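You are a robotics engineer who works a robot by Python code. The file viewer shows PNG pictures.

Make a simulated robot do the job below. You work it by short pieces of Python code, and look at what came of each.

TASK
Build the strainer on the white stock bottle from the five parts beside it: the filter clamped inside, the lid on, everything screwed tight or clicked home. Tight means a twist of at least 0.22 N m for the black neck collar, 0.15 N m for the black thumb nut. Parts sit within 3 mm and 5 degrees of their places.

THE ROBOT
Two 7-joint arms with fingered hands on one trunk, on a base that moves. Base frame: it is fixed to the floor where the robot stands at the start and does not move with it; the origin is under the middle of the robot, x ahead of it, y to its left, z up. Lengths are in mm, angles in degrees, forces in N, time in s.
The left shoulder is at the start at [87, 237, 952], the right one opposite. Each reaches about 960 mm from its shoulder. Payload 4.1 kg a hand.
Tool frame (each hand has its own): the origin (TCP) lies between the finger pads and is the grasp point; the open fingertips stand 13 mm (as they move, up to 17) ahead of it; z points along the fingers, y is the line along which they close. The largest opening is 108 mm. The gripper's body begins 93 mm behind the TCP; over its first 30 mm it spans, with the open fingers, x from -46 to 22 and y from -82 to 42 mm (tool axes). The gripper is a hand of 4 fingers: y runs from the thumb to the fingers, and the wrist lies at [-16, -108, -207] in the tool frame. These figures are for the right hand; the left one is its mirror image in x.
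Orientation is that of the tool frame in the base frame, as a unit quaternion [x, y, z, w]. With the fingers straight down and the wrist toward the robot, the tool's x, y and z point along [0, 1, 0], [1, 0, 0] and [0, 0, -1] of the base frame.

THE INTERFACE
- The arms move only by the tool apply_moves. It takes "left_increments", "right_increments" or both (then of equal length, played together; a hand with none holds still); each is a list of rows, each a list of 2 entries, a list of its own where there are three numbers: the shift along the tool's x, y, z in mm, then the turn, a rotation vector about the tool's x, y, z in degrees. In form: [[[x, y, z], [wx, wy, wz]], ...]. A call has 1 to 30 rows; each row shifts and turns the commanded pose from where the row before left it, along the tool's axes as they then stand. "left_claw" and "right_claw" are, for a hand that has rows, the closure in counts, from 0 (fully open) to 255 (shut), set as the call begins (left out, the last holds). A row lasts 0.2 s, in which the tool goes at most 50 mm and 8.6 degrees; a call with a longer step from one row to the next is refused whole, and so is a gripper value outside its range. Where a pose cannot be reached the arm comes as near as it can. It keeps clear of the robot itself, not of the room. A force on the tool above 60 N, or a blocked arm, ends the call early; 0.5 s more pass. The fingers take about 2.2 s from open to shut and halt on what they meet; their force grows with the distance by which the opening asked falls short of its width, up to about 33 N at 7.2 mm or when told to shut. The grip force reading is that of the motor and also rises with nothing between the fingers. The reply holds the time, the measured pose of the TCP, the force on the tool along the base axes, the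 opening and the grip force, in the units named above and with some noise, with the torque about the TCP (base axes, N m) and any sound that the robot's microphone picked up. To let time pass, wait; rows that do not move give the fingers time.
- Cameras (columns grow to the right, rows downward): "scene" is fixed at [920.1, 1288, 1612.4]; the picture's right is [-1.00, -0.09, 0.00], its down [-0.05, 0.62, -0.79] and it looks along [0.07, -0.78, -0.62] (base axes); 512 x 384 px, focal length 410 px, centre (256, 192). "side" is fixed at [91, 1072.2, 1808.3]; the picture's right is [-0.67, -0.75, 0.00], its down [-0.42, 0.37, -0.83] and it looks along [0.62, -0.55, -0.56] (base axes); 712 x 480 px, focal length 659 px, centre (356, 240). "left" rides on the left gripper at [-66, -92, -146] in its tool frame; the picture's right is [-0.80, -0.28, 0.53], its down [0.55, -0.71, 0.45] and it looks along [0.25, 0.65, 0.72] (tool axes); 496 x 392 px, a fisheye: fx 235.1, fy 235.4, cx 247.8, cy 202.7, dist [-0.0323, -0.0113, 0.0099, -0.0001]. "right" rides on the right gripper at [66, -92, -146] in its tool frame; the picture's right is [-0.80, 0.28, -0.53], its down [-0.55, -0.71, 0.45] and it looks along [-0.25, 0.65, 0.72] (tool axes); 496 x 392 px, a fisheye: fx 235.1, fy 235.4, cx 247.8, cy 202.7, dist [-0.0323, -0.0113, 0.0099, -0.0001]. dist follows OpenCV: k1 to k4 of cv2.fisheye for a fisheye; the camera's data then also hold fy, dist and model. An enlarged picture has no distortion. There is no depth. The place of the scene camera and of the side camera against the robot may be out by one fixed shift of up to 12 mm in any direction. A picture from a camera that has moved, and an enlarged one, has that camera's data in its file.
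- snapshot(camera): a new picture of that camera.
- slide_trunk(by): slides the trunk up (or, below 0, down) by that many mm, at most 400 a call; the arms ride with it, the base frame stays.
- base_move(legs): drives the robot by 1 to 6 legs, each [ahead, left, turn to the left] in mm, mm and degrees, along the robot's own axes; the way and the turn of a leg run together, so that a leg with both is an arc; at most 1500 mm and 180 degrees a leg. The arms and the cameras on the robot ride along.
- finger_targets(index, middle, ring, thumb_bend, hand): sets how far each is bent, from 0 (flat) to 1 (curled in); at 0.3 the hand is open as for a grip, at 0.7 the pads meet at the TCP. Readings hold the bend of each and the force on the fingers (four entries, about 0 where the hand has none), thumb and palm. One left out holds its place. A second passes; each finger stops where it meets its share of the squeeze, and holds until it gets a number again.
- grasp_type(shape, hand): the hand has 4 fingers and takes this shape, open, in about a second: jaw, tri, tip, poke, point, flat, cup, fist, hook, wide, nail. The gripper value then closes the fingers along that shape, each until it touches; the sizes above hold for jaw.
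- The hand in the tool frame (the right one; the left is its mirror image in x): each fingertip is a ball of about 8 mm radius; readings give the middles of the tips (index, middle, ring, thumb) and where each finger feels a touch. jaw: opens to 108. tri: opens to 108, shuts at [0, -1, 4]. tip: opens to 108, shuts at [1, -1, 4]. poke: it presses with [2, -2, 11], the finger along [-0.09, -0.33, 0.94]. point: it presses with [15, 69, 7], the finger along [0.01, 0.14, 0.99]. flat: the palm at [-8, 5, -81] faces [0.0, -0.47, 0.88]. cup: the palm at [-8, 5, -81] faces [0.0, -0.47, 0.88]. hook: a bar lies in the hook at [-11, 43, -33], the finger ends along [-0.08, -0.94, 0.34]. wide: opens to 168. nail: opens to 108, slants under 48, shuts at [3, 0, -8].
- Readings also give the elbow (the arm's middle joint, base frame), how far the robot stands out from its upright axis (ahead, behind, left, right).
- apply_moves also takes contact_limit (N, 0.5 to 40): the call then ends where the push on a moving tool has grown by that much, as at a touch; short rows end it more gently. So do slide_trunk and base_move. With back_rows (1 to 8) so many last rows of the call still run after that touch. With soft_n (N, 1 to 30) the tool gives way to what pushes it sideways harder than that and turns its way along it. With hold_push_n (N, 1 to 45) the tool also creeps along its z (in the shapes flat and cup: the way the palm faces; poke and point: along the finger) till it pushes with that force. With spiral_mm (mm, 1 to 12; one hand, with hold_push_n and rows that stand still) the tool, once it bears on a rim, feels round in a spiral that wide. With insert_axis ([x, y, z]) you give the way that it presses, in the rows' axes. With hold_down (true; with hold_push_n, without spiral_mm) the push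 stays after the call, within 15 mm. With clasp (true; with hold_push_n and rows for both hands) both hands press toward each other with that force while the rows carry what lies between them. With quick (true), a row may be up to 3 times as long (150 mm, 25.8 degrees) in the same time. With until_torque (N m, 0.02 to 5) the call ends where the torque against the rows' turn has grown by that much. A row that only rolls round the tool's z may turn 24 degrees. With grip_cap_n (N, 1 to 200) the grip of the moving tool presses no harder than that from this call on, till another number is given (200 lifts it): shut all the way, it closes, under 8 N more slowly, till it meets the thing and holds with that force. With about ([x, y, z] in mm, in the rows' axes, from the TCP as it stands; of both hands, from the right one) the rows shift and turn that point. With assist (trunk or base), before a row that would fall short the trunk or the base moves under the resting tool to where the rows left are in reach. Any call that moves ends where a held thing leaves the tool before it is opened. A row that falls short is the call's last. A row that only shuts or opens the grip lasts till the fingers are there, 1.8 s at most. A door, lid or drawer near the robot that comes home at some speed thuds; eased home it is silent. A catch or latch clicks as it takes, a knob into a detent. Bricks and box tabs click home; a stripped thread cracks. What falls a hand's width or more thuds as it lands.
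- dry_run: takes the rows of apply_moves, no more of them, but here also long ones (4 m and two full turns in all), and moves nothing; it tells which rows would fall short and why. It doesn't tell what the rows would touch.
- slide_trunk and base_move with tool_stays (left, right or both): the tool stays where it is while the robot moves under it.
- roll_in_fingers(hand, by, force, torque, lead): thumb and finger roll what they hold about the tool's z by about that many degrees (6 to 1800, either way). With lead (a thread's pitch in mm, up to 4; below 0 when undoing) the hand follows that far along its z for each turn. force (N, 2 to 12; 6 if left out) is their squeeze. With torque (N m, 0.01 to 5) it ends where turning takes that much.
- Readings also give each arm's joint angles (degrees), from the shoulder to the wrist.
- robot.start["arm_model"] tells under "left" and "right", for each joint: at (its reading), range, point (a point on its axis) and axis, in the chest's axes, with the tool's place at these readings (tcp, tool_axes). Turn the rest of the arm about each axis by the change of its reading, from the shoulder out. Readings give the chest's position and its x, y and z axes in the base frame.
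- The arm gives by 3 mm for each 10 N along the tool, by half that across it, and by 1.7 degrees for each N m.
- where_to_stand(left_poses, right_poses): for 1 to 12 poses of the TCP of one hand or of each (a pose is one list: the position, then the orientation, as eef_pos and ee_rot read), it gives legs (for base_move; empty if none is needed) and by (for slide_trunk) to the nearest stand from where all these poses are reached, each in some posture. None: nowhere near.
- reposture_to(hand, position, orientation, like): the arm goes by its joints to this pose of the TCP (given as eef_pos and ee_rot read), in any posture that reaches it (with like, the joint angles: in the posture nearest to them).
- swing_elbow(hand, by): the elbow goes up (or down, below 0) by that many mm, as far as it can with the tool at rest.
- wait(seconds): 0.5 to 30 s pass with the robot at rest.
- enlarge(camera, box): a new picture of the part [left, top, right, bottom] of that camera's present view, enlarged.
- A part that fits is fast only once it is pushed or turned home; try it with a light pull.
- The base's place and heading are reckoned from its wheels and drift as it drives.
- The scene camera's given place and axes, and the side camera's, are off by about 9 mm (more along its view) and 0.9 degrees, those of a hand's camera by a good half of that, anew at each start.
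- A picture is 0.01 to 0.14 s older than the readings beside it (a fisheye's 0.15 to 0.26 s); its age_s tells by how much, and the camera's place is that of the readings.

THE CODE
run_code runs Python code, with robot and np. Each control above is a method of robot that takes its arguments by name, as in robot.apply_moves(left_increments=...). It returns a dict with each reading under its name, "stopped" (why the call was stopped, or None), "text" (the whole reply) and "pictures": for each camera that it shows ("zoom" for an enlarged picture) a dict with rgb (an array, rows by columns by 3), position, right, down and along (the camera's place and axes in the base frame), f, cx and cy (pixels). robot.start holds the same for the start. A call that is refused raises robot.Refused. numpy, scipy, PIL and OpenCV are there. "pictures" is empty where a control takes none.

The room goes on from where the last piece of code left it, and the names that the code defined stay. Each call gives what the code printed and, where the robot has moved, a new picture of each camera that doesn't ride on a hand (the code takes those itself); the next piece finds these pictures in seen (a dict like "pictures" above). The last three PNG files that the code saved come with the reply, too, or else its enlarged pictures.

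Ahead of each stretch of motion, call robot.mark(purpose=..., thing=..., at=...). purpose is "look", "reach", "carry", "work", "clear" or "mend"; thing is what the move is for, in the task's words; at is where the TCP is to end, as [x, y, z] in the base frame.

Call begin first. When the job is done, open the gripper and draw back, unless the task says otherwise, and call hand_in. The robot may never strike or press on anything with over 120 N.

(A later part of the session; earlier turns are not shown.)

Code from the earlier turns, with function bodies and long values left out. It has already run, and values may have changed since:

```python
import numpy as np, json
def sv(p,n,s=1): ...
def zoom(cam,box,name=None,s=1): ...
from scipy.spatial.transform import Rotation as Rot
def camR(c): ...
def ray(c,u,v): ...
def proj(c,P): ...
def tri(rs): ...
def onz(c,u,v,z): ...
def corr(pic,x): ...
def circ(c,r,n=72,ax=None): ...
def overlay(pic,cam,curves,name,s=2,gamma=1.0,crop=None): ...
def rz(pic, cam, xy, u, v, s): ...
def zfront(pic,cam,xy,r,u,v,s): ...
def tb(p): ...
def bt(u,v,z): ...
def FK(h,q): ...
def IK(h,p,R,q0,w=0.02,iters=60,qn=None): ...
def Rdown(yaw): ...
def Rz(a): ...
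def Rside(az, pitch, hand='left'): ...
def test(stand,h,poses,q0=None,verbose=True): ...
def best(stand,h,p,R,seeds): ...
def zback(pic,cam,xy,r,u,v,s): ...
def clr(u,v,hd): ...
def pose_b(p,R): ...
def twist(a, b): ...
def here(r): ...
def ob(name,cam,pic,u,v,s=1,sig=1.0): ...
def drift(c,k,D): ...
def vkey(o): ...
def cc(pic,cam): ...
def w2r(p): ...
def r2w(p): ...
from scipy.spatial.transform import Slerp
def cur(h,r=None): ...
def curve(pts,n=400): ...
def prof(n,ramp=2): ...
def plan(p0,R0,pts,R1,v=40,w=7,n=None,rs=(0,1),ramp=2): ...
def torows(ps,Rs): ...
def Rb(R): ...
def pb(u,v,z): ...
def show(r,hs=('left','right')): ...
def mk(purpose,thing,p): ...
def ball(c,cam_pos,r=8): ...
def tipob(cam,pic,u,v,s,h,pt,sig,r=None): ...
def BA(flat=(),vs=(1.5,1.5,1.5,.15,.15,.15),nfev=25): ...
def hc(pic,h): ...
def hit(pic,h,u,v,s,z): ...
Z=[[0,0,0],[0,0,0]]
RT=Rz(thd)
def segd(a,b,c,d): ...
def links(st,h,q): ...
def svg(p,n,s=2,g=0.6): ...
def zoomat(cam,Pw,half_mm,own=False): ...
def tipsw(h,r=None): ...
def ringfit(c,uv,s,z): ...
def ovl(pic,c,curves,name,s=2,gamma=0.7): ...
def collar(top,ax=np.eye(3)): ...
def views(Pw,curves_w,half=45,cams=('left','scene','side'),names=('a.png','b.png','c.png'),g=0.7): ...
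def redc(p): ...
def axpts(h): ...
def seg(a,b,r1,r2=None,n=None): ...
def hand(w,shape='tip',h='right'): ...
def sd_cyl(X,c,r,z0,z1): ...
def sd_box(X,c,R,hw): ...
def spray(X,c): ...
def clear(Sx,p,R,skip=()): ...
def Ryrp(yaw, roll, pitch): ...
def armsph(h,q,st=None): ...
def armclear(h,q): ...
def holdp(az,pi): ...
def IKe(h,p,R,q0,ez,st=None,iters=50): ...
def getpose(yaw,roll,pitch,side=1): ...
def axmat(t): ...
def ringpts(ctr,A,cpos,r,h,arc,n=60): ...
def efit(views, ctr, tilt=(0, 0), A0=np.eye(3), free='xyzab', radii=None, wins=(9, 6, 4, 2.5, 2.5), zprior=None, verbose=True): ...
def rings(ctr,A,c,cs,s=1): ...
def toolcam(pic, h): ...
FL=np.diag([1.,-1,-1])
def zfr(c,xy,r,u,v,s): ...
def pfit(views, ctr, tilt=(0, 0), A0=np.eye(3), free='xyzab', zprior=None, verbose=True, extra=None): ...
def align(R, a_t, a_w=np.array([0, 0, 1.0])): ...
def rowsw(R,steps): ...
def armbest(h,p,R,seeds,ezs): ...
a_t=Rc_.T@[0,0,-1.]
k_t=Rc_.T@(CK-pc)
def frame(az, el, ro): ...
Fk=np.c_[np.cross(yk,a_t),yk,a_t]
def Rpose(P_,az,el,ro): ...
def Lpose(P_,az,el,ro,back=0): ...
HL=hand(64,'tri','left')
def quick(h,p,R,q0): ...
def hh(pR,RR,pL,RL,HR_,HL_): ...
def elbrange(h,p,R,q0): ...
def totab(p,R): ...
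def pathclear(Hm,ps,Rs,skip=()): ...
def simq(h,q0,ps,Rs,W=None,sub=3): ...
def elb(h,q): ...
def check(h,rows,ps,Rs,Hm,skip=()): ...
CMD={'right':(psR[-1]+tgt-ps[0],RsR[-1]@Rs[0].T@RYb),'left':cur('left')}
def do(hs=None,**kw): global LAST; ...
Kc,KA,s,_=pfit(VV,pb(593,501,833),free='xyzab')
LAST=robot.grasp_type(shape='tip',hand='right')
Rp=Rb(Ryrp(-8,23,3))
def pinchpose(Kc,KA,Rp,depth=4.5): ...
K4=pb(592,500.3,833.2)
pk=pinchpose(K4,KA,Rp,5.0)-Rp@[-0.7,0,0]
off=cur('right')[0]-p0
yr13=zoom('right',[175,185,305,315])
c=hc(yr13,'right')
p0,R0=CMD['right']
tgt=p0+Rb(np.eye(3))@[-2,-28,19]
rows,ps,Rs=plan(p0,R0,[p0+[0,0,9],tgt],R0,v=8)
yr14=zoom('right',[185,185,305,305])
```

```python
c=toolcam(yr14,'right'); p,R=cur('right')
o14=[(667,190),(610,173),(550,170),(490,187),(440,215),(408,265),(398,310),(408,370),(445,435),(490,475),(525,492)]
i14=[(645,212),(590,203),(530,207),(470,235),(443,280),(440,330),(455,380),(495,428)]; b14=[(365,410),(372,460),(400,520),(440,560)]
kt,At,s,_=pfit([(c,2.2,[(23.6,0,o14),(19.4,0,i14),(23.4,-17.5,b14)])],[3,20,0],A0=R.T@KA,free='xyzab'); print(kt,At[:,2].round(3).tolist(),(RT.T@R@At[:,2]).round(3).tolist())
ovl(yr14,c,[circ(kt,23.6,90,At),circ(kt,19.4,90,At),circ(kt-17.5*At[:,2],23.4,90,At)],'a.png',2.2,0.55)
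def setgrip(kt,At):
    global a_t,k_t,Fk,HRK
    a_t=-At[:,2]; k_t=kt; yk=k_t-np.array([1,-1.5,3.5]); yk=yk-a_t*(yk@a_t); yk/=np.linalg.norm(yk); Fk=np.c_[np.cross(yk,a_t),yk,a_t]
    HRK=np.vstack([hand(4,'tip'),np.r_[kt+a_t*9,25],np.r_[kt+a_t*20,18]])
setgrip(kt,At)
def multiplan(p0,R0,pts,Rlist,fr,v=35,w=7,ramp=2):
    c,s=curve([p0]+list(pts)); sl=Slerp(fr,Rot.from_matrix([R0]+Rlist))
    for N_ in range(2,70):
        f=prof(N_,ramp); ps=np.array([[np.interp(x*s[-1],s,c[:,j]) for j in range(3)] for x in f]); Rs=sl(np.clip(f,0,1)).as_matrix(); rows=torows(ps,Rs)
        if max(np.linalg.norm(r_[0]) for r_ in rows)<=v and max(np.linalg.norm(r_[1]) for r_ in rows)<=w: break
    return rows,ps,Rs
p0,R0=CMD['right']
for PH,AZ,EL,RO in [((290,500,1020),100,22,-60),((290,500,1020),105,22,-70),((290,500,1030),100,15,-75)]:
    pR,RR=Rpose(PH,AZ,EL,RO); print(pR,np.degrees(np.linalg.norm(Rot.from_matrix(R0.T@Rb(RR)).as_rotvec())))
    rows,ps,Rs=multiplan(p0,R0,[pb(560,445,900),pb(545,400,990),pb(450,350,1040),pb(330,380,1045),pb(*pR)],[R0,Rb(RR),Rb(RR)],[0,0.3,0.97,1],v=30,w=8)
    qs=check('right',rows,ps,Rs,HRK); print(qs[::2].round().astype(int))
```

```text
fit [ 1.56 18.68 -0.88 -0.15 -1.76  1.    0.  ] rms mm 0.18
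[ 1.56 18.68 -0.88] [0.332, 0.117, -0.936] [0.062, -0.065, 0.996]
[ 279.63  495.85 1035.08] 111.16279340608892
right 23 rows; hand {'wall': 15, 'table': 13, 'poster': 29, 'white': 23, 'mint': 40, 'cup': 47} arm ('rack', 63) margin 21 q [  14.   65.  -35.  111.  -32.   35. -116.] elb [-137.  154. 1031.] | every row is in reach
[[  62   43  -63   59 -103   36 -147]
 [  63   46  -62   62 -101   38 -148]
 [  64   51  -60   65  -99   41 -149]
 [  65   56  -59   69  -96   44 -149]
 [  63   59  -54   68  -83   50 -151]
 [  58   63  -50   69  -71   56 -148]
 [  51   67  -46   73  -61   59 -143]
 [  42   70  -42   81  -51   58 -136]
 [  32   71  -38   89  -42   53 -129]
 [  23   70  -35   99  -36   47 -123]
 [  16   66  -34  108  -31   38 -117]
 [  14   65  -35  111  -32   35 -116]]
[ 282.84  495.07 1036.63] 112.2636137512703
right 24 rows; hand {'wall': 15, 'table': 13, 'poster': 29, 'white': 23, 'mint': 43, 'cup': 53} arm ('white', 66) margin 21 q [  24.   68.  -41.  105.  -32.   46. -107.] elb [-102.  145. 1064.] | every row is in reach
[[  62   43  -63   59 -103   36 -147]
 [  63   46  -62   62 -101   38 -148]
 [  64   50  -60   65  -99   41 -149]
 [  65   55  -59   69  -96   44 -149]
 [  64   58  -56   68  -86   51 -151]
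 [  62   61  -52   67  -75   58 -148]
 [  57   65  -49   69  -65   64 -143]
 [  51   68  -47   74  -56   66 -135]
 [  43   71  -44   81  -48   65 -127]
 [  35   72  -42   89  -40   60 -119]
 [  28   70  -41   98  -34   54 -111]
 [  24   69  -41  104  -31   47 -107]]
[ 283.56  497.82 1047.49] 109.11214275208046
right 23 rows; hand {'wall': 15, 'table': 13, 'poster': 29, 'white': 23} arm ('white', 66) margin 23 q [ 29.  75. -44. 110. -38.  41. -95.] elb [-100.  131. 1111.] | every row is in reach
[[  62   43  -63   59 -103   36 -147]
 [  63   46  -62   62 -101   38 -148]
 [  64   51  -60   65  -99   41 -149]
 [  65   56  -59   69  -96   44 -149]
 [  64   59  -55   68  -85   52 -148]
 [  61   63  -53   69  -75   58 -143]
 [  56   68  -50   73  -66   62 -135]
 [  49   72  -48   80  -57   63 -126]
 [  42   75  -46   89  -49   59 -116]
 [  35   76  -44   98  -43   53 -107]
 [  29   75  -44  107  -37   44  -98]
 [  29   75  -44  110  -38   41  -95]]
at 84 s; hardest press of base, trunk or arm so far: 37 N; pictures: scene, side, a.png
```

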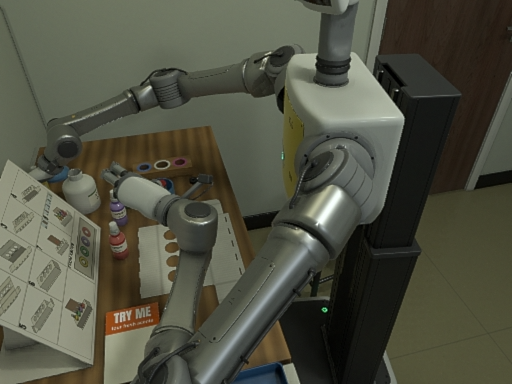

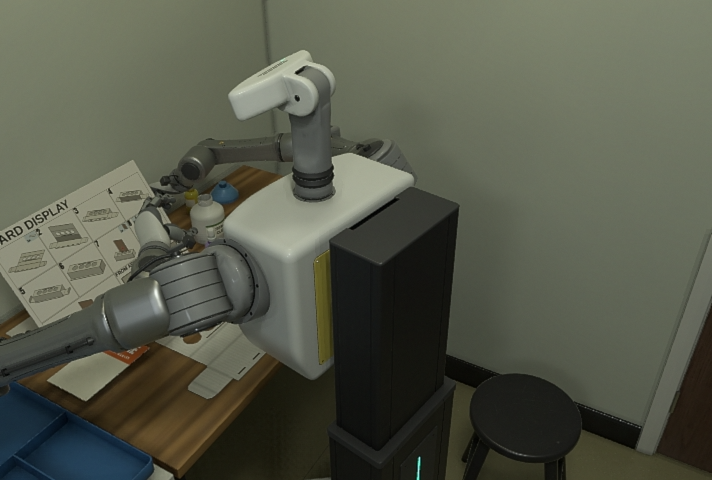

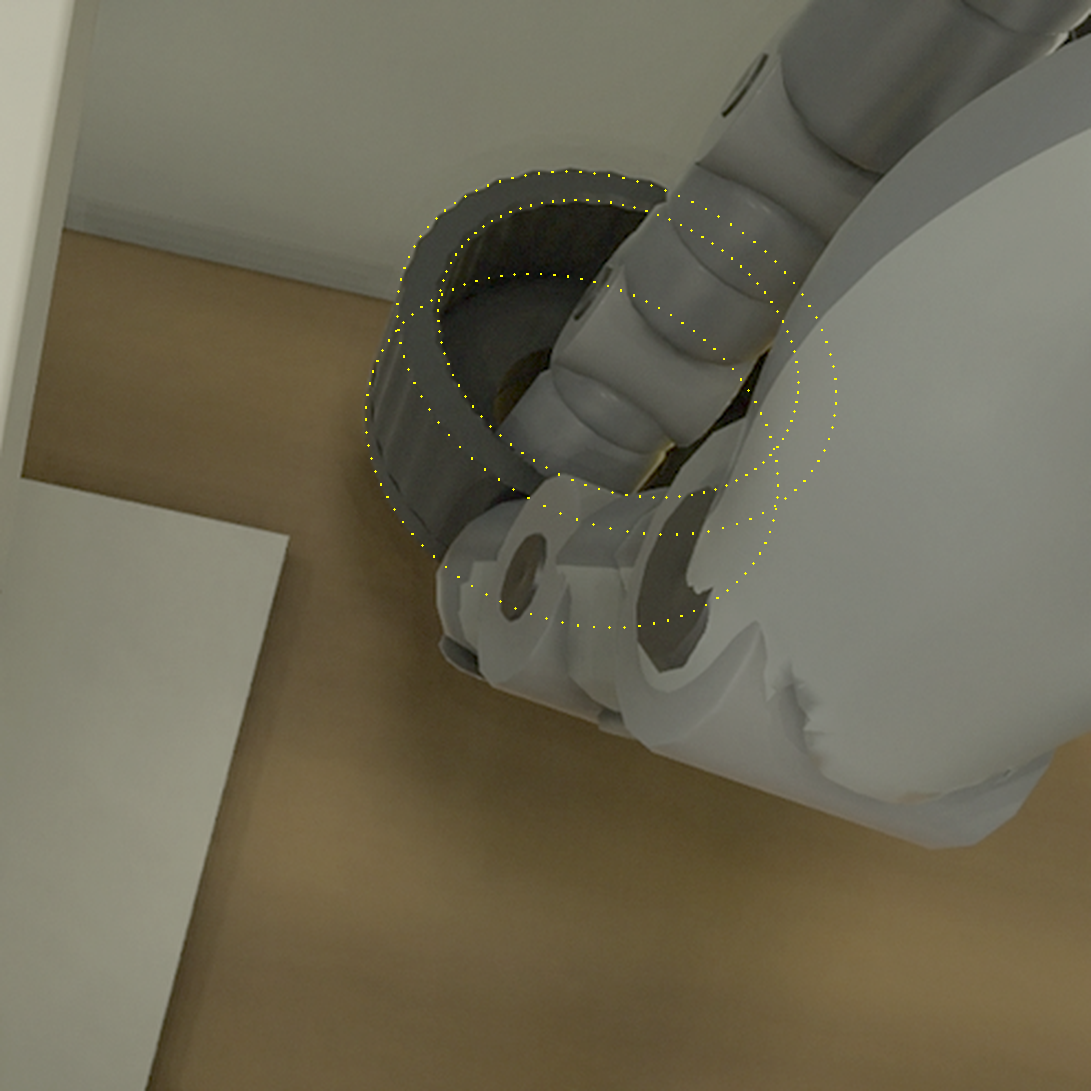

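```python
PH,AZ,EL,RO=(280,540,1020),100,22,-62
pR,RR=Rpose(PH,AZ,EL,RO)
rows,ps,Rs=multiplan(p0,R0,[pb(560,445,900),pb(545,400,985),pb(450,360,1030),pb(320,410,1035),pb(*pR)],[R0,Rb(RR),Rb(RR)],[0,0.3,0.97,1],v=30,w=7.5,ramp=3)
qs=check('right',rows,ps,Rs,HRK); pl,Rl=totab(*cur('left')); print('to left hand',min(hh(*totab(p,R),pl,Rl,HRK,HL) for p,R in zip(ps,Rs)))
mk('mend','black neck collar',ps[-1])
if len(rows)<=30:
    r=do(right_increments=rows)
    yr15=zoom('right',[185,185,305,305]); ovl(yr15,toolcam(yr15,'right'),[circ(kt,23.6,90,At),circ(kt,19.4,90,At),circ(kt-17.5*At[:,2],23.4,90,At)],'a.png',2,0.55)
    p,R=cur('right'); kw=p+R@kt; Aw=R@At
    yl15=zoomat('left',kw-12*Aw[:,2],55,own=True); ovl(yl15,hc(yl15,'left'),collar(kw-30*Aw[:,2],Aw@FL),'b.png',2.2,0.55)
```

```text
right 26 rows; hand {'wall': 15, 'table': 13, 'poster': 29, 'white': 23, 'mint': 42, 'violet': 57, 'cup': 48} arm ('white', 65) margin 22 q [  17.   65.  -40.  115.  -36.   29. -110.] elb [-124.  154. 1033.] | every row is in reach
to left hand 71.19183549976647
t 89.7 stopped None
  > right joints allow a turn about the tool's z of: [360.0, -70.0]
  > hardest press of base, trunk or arm so far: 37 N
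right pos [1280.6  459.7 1034.3] tab [ 267.82  537.91 1034.3 ] yaw 32.1 z [-0.111, 0.903, 0.416] F [-0.5, -0.4, -0.1] T [0.0, 0.0, 0.0] w 0.9 gf 6.0
   q [16.6, 64.6, -39.1, 115.3, -37.2, 28.9, -109.6] elb [-128.  156. 1029.] tips [[1.4, 6.2, 4.3], [-9.5, -2.8, -64.1], [-27.0, -5.5, -70.2], [1.0, -9.1, 2.4]] ff [5.6, 0.1, 0.0, 0.0, 5.4, 0.0]
   meas-cmd [-2.91  1.21 -1.12] [-0.33  0.05 -0.25]
at 90 s; hardest press of base, trunk or arm so far: 37 N; pictures: scene, side, a.png, b.png
```

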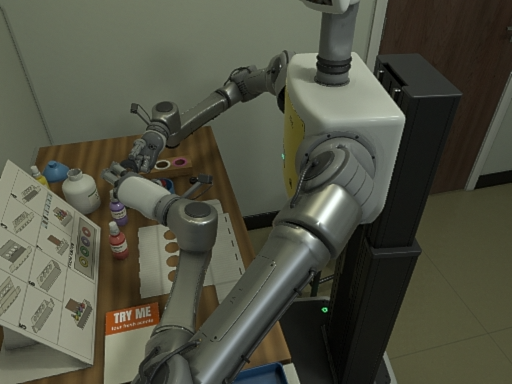

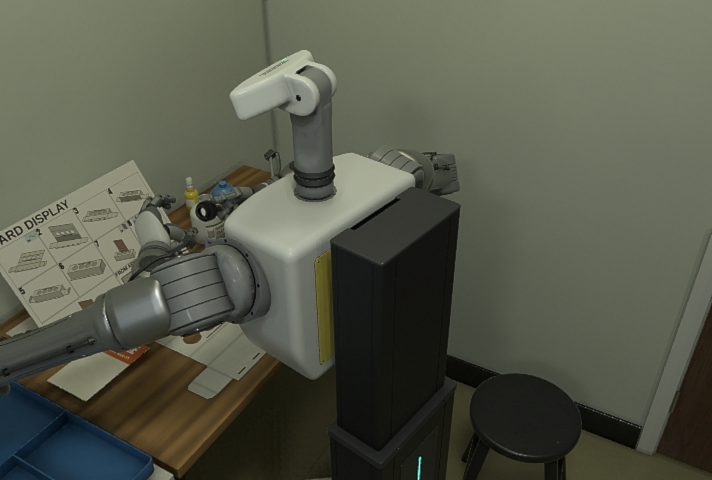

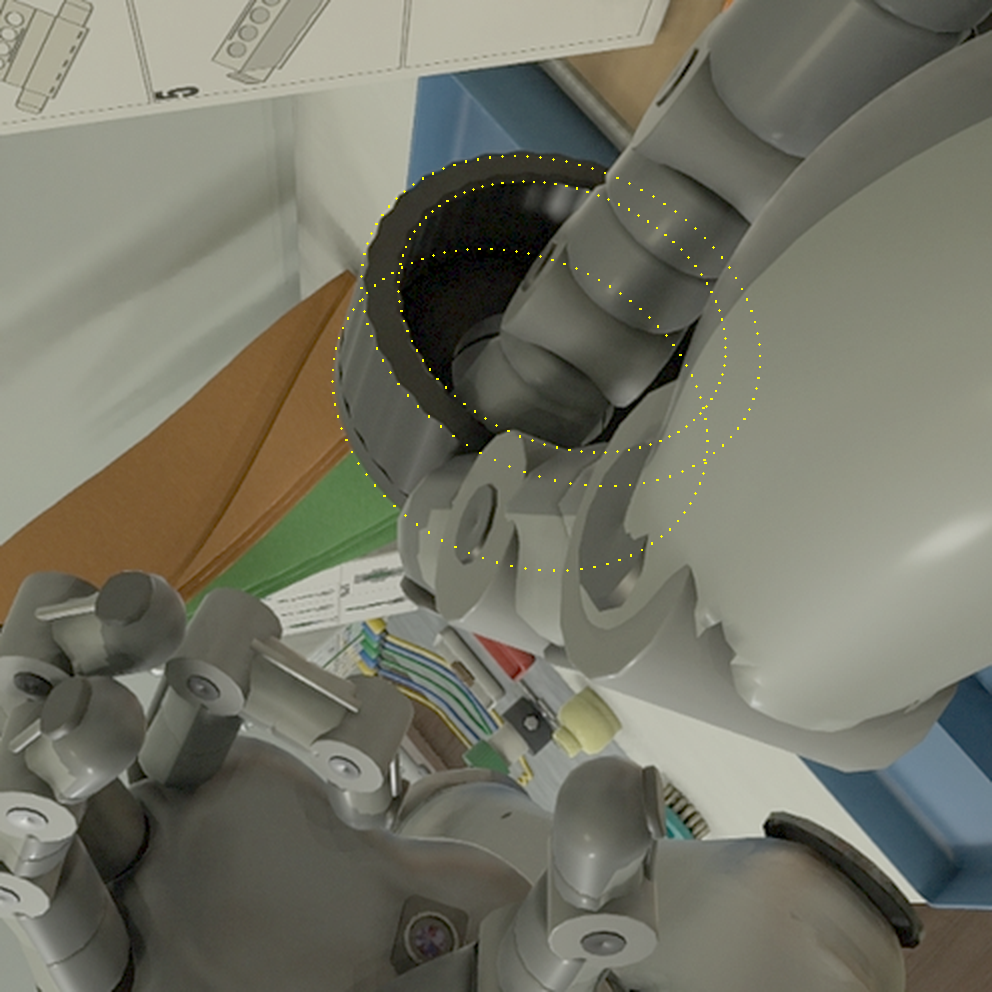

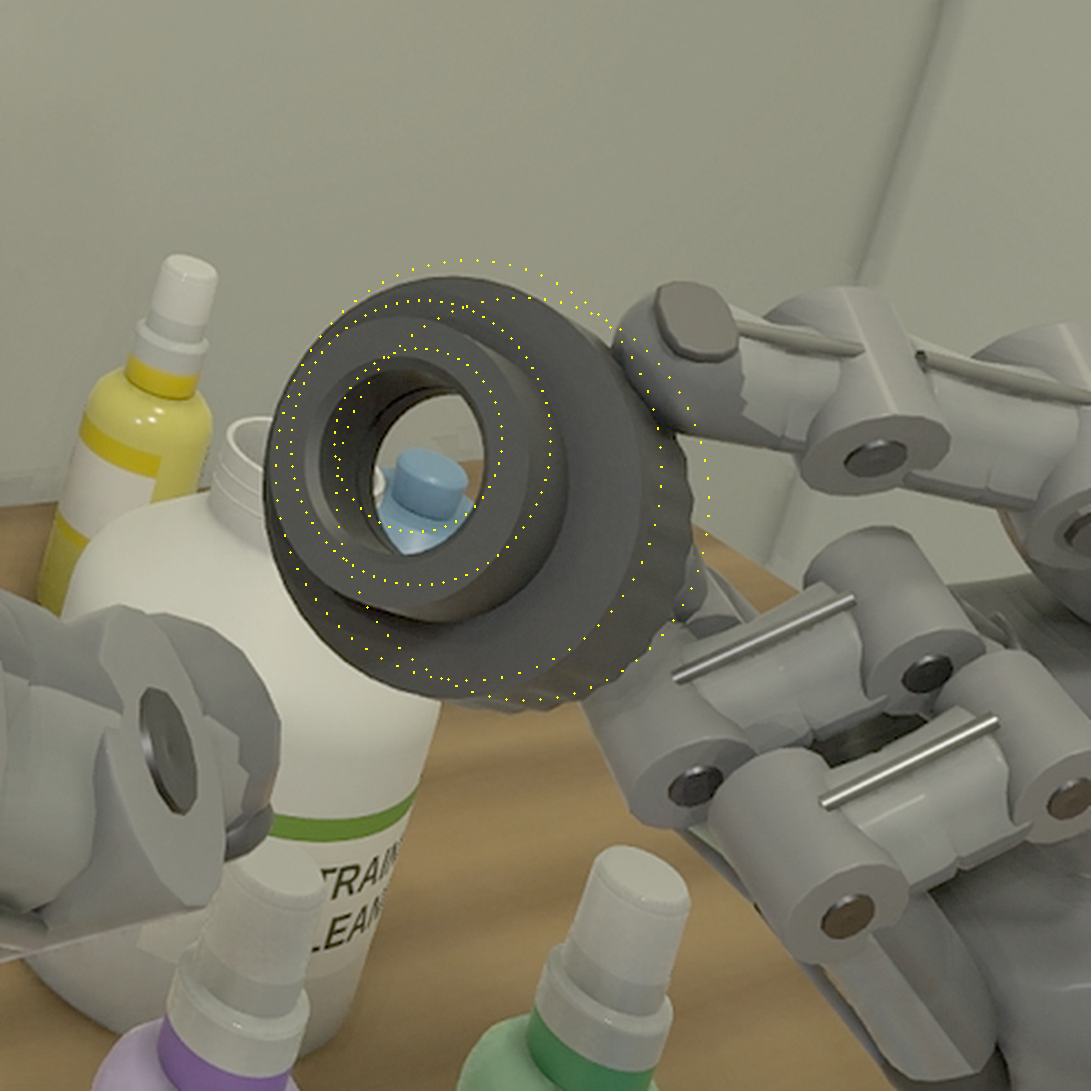

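```python
t15=[(400,316),(460,332),(510,385),(528,460),(512,530),(465,585),(400,605),(335,585),(290,530),(274,460),(290,390),(335,337)]
s15=[(450,276),(540,298),(640,470),(628,570),(590,640),(530,683),(450,698),(370,680),(300,615),(265,510),(280,400),(340,316)]
b15=[(692,500),(690,570),(660,640),(590,700),(520,713)]
c=hc(yl15,'left')
kb,Ab,s,_=pfit([(c,2.2,[(15.6,0,t15),(23.4,-12.5,s15),(23.6,-30,b15)])],kw-30*Aw[:,2],A0=Aw@FL,free='xyzab'); print(kb-(kw-30*Aw[:,2]),Ab[:,2]+Aw[:,2])
KM=[(15.6,0,(0,360)),(23.4,-12.5,(0,360)),(23.6,-30,(-60,60))]
ovl(yl15,c,rings(kb,Ab,c,KM),'a.png',2.2,0.55)
def Lgrasp(kb,a,back=0):
    p,R=CMD['left']; Rg=align(R,np.array([0,0,-1.]),a); return kb-(30-10-4.0)*a+back*a-Rg@[0,-1.0,0],Rg
pg,Rg=Lgrasp(kb,Ab[:,2],32); p0,R0=CMD['left']; print('cmd-meas',p0-cur('left')[0])
rows,ps,Rs=plan(p0,R0,[pg+Ab[:,2]*25,pg],Rg,v=18); check('left',rows,ps,Rs,HL)
mk('mend','black neck collar',Lgrasp(kb,Ab[:,2])[0])
r=do(left_increments=rows)
yl16=zoom('left',[215,190,345,335]); c=hc(yl16,'left'); ovl(yl16,c,rings(kb,Ab,c,KM),'b.png',2.2,0.55)
```

```text
fit [1273.92  493.62 1027.91    0.5     1.82    1.      0.  ] rms mm 0.22
[-0.98  2.48 -2.03] [ 0.01  0.02 -0.03]
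cmd-meas [-1.2  0.3 -1.5]
left 6 rows; hand {} arm ('tray', 93) margin 7 q [ 52.  44. -85. 127. -45. -55. 151.] elb [ 233. 1116. 1035.] | every row is in reach
t 91.2 stopped None
  > left joints allow a turn about the tool's z of: [280.0, -100.0]
  > hardest press of base, trunk or arm so far: 37 N
left pos [1268.5  503.9 1034.7] tab [ 271.18  583.62 1034.7 ] yaw -4.9 z [0.441, -0.826, -0.352] F [0.0, 0.2, -0.9] T [0.0, 0.01, -0.01] w 63.0 gf 0.1
   q [51.7, 43.4, -85.0, 127.3, -44.9, -55.2, 150.8] elb [ 233. 1115. 1036.] tips [[-10.0, 40.0, 4.4], [9.2, 39.3, 4.4], [27.0, -6.1, -59.8], [4.8, -40.4, 2.5]] ff [0.1, 0.0, 0.0, 0.0, 0.0, 0.1]
   meas-cmd [ 0.81 -3.19  0.74] [0.32 0.21 0.08]
at 91 s; hardest press of base, trunk or arm so far: 37 N; pictures: scene, side, a.png, b.png
```

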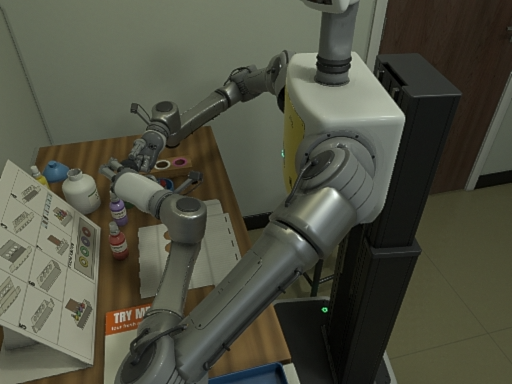

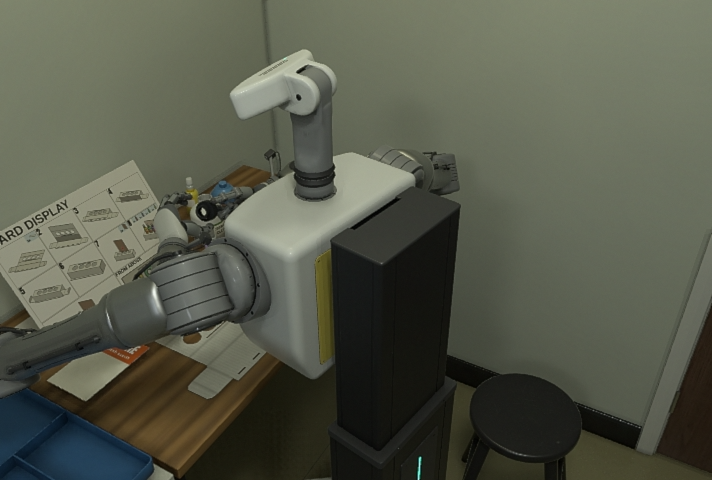

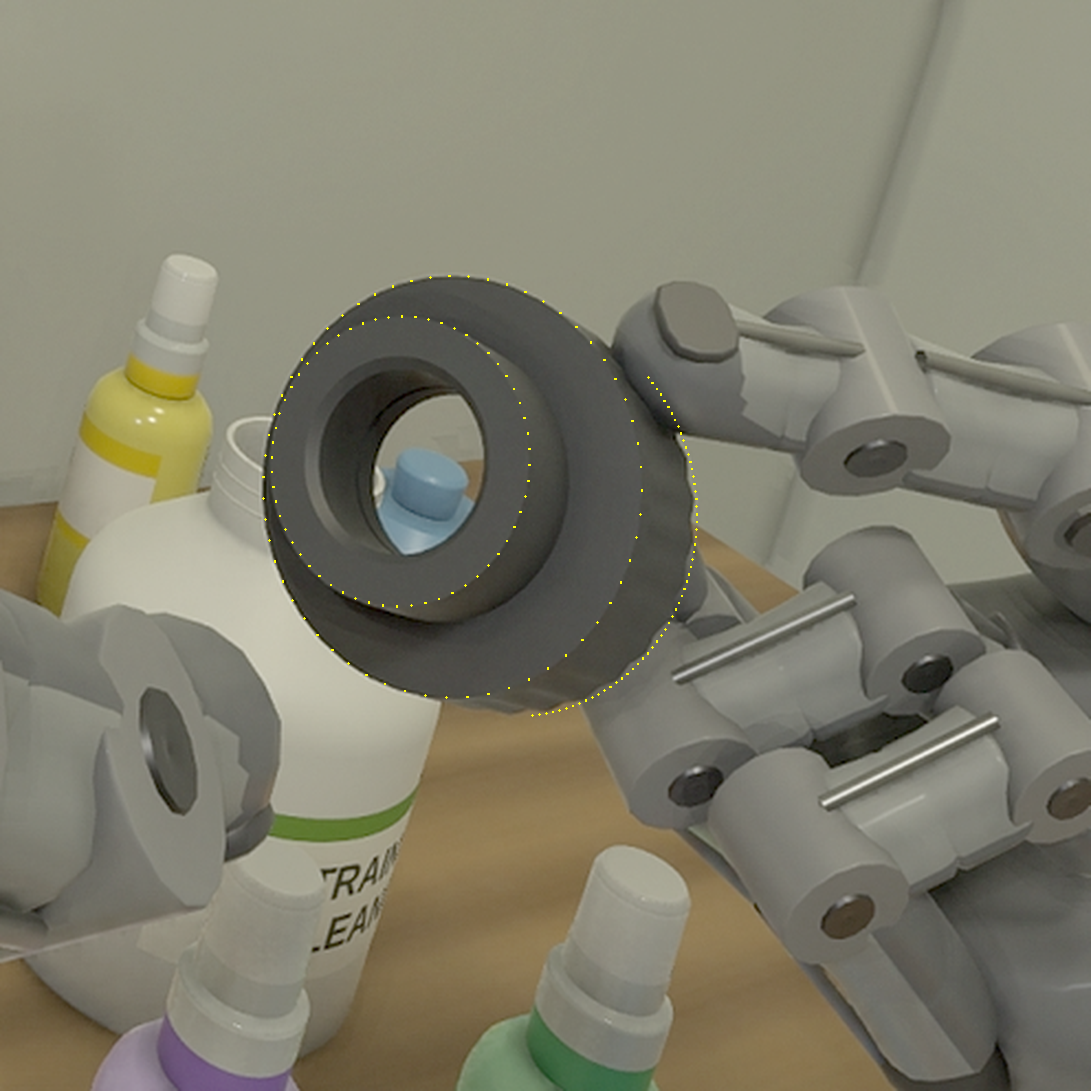

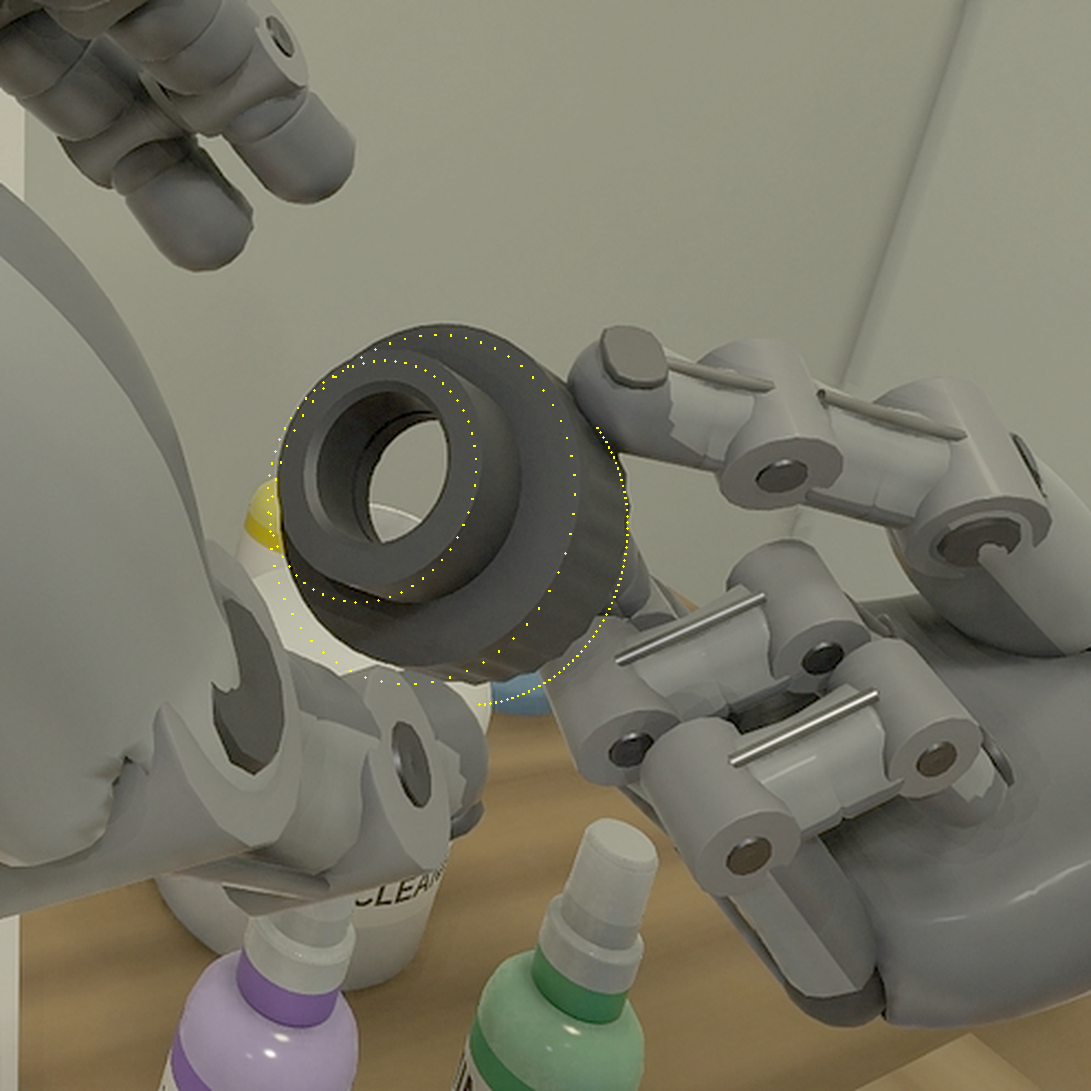

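```python
c=toolcam(yl16,'left'); p,R=cur('left')
t16=[(385,348),(440,365),(475,415),(482,470),(462,530),(415,577),(365,587),(310,565),(281,505),(281,450),(305,392),(345,358)]
s16=[(443,323),(510,342),(578,450),(580,500),(565,565),(520,628),(460,660),(405,666),(340,647),(300,600),(283,540),(365,348)]
b16=[(628,520),(620,590),(585,643),(540,673),(490,683)]
k0=R.T@(kb-p); A0=R.T@Ab; print(k0)
kL,AL,s,_=pfit([(c,2.2,[(15.6,0,t16),(23.4,-12.5,s16),(23.6,-30,b16)])],k0,A0=A0,free='xyzab'); print(kL,AL[:,2].round(3).tolist())
kL2,AL2,s=efit([(yl16,c,KM)],kL,A0=AL,free='xyzab',wins=(2,1.5,1.5)); print(AL2[:,2].round(3).tolist())
ovl(yl16,c,rings(kL2,AL2,c,KM),'a.png',2.2,0.55)
pr,Rr=cur('right'); print('from the right arm',R.T@(pr+Rr@(kt+30*a_t)-p),(R.T@Rr@a_t).round(3).tolist())
yr16=zoom('right',[165,185,305,325]); cr=hc(yr16,'right')
ovl(yr16,cr,[ball(p+R@np.array(t),cr['position']) for t in LAST['left_fingertips']]+rings(p+R@kL2,R@AL2,cr,[(23.6,-30,(0,360))]),'b.png',2.2,0.55)
```

```text
[ 1.85 -1.33 13.26]
fit [ 0.23 -1.92 15.42 -0.37  0.83  1.    0.  ] rms mm 0.29
[ 0.23 -1.92 15.42] [0.018, -0.013, -1.0]
fit [ 0.79 -0.95 16.93 -0.32 -0.6   1.  ] med 0.23
[0.007, -0.016, -1.0]
from the right arm [-1.12 -0.32 16.69] [-0.025, -0.004, -1.0]
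at 91 s; hardest press of base, trunk or arm so far: 37 N; pictures: a.png, b.png
```

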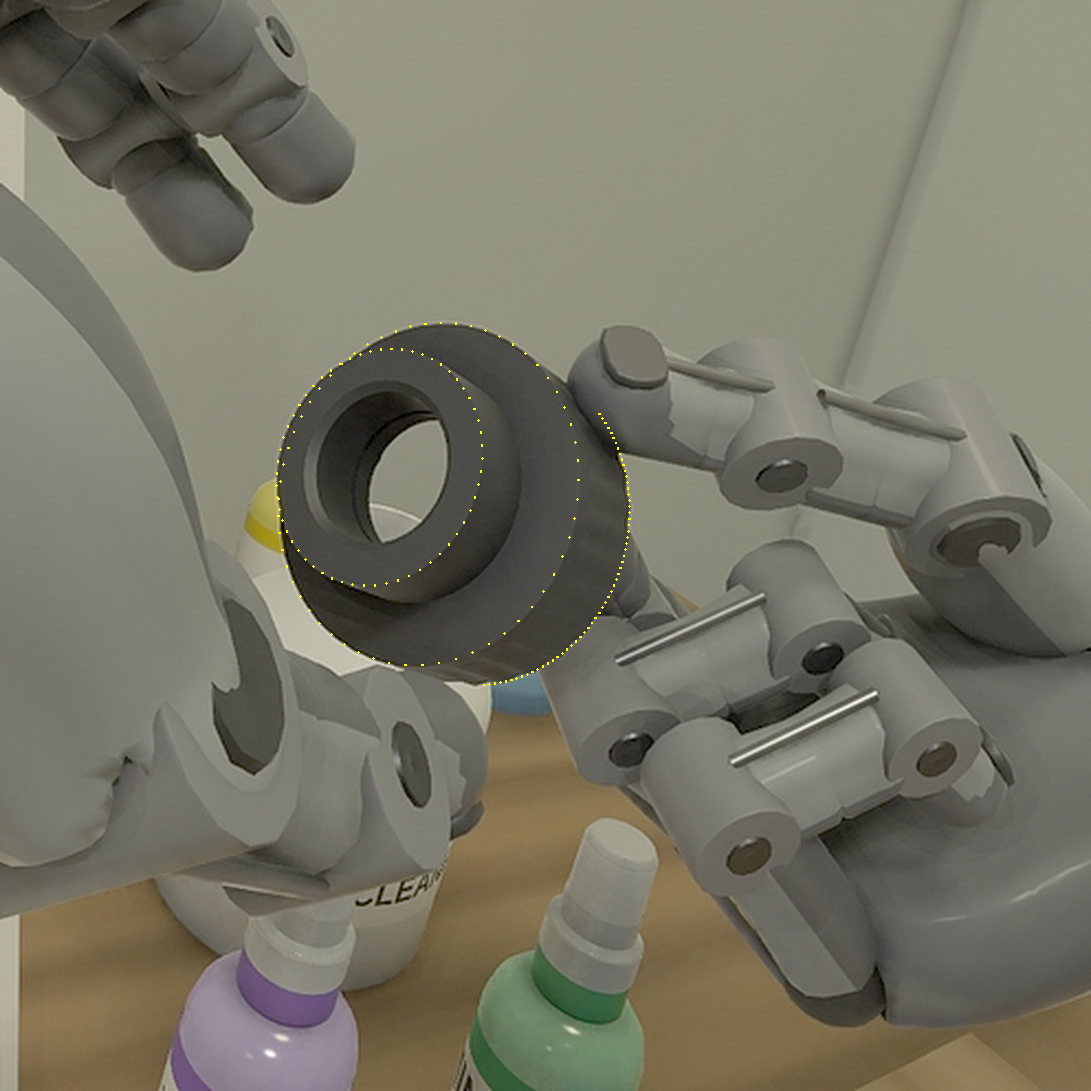

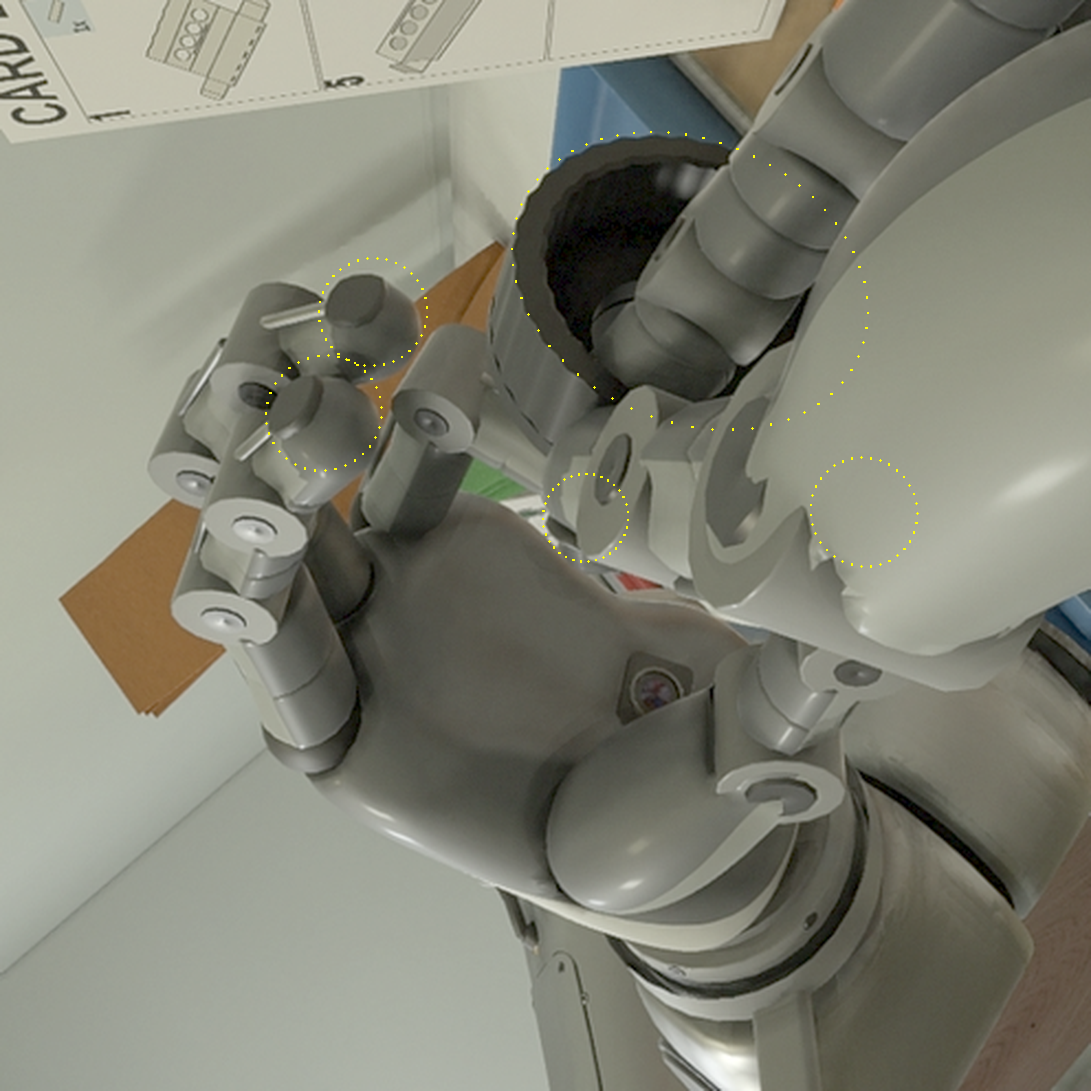

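```python
d=np.array([-0.6,0.5,33.7]); rows=[[list(map(float,d*f)),[0,0,0]] for f in(0.2,0.3,0.3,0.2)]
r=do(left_increments=rows,left_claw=112)
yl17=zoom('left',[205,180,335,320]); c=toolcam(yl17,'left')
KM2=[(15.6,0,(-20,200)),(23.4,-12.5,(-20,150)),(23.6,-30,(-20,60))]
kL3,AL3,s=efit([(yl17,c,KM2)],kL2-d,A0=AL2,free='xyz',wins=(8,5,3,2,1.5)); ovl(yl17,c,rings(kL3,AL3,c,KM2),'a.png',2.2,0.55)
```

```text
t 92.5 stopped None
  > left joints allow a turn about the tool's z of: [260.0, -100.0]
  > hardest press of base, trunk or arm so far: 37 N
left pos [1283.5  479.2 1024. ] tab [ 277.07  555.33 1024.  ] yaw -4.9 z [0.441, -0.826, -0.352] F [0.1, -0.7, -0.2] T [0.0, 0.0, 0.01] w 60.3 gf 0.1
   q [52.3, 38.5, -85.0, 122.8, -44.3, -55.4, 150.3] elb [ 240. 1086. 1021.] tips [[-10.0, 37.8, 4.3], [9.5, 38.4, 3.6], [27.0, -6.1, -59.8], [4.2, -37.7, 3.0]] ff [0.1, 0.0, 0.0, 0.0, 0.0, 0.1]
   meas-cmd [0.77 0.23 0.94] [0.32 0.21 0.08]
fit [  0.86  -2.27 -18.13   0.     0.     1.  ] med 0.25
at 92 s; hardest press of base, trunk or arm so far: 37 N; pictures: scene, side, a.png
```

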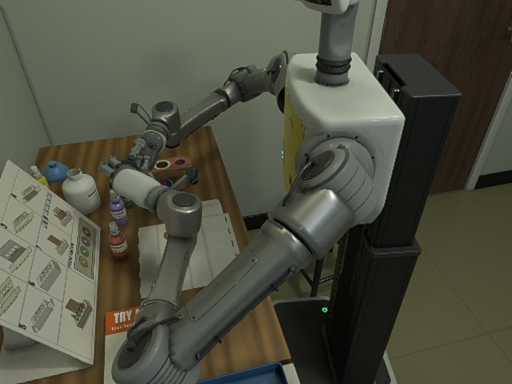

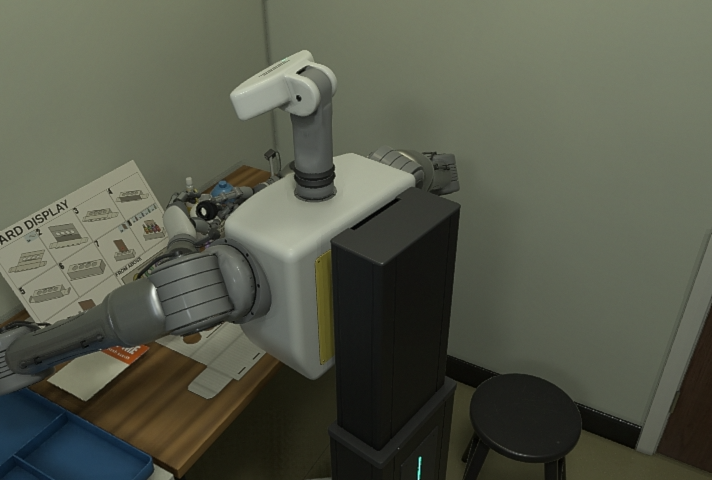

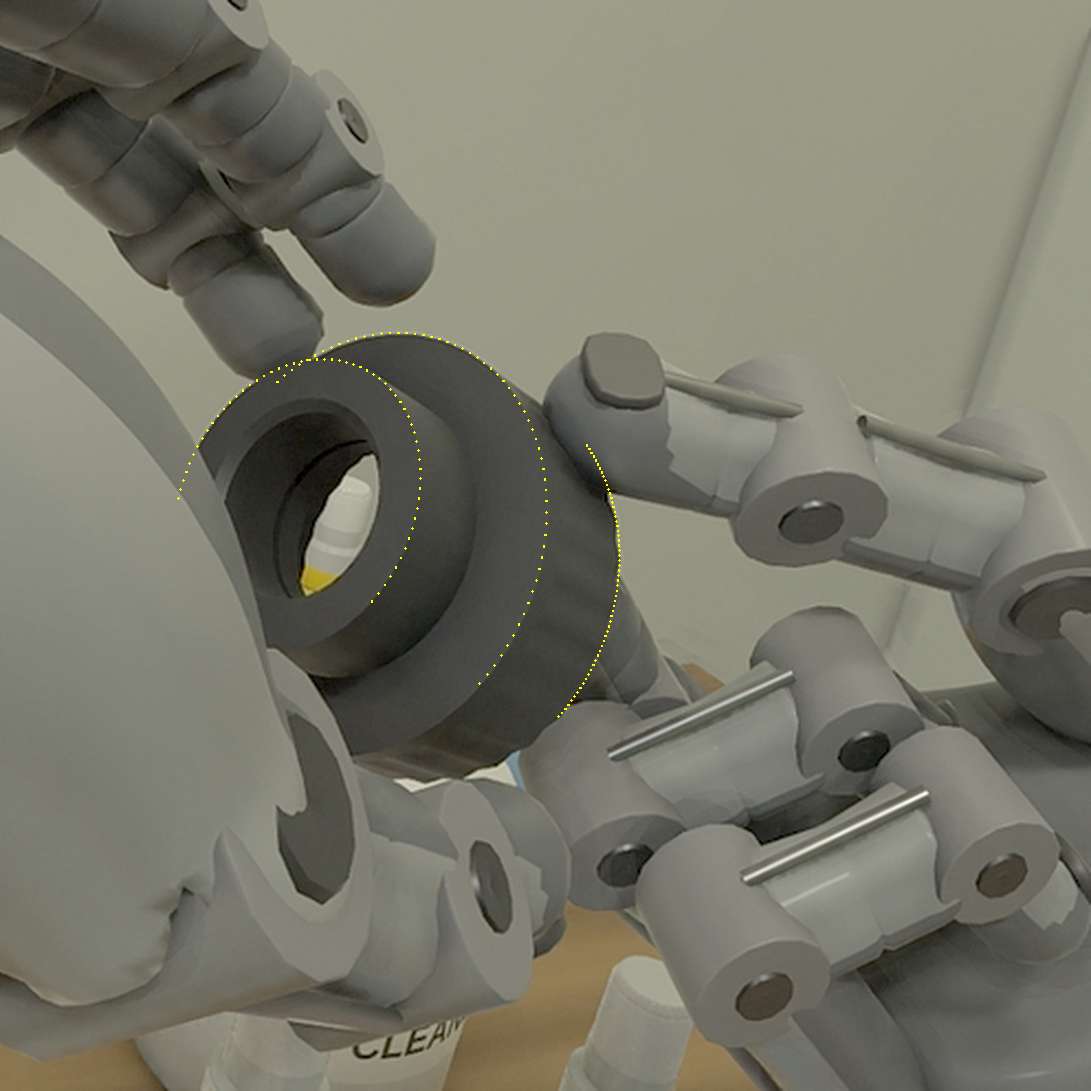

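```python
r=do(['left','right'],left_increments=[Z]*6,left_claw=255,grip_cap_n=7)
yl17=zoom('left',[205,180,335,320]); c=toolcam(yl17,'left')
kL4,AL4,s=efit([(yl17,c,KM2)],kL3,A0=AL3,free='xyzab',wins=(6,4,3,2,1.5),zprior=(-18,0.2)); ovl(yl17,c,rings(kL4,AL4,c,KM2),'a.png',2.2,0.55); print(AL4[:,2].round(3).tolist())
```

```text
t 94.8 stopped None
  > left joints allow a turn about the tool's z of: [260.0, -100.0]
  > hardest press of base, trunk or arm so far: 37 N
left pos [1284.  479. 1024.] tab [ 277.48  554.97 1024.  ] yaw -4.9 z [0.441, -0.826, -0.352] F [-0.5, 0.8, -0.4] T [0.01, -0.02, 0.02] w 39.5 gf 7.1
   q [52.4, 38.4, -85.0, 122.7, -44.2, -55.4, 150.3] elb [ 239. 1084. 1021.] tips [[-9.3, 24.9, 3.7], [8.7, 27.3, 4.4], [27.3, -5.7, -69.9], [3.3, -31.5, 3.3]] ff [3.0, 3.7, 0.1, 0.0, 7.0, 0.0]
right pos [1280.7  457.9 1034. ] tab [ 267.32  536.18 1034.  ] yaw 31.8 z [-0.113, 0.903, 0.415] F [-0.4, -0.1, -0.5] T [0.02, 0.01, -0.01] w 0.9 gf 5.6
   q [16.6, 64.7, -39.0, 115.4, -37.2, 29.0, -109.6] elb [-125.  155. 1031.] tips [[1.4, 6.2, 4.3], [-9.5, -2.8, -64.1], [-27.0, -5.5, -70.2], [1.0, -9.1, 2.4]] ff [5.7, 0.0, 0.0, 0.0, 5.6, 0.1]
   meas-cmd [1.27 0.03 0.94] [0.32 0.21 0.08]
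fit [  0.73  -3.37 -18.37  -0.13  -0.06   1.  ] med 0.25
[0.005, -0.018, -1.0]
at 95 s; hardest press of base, trunk or arm so far: 37 N; pictures: scene, side, a.png
```

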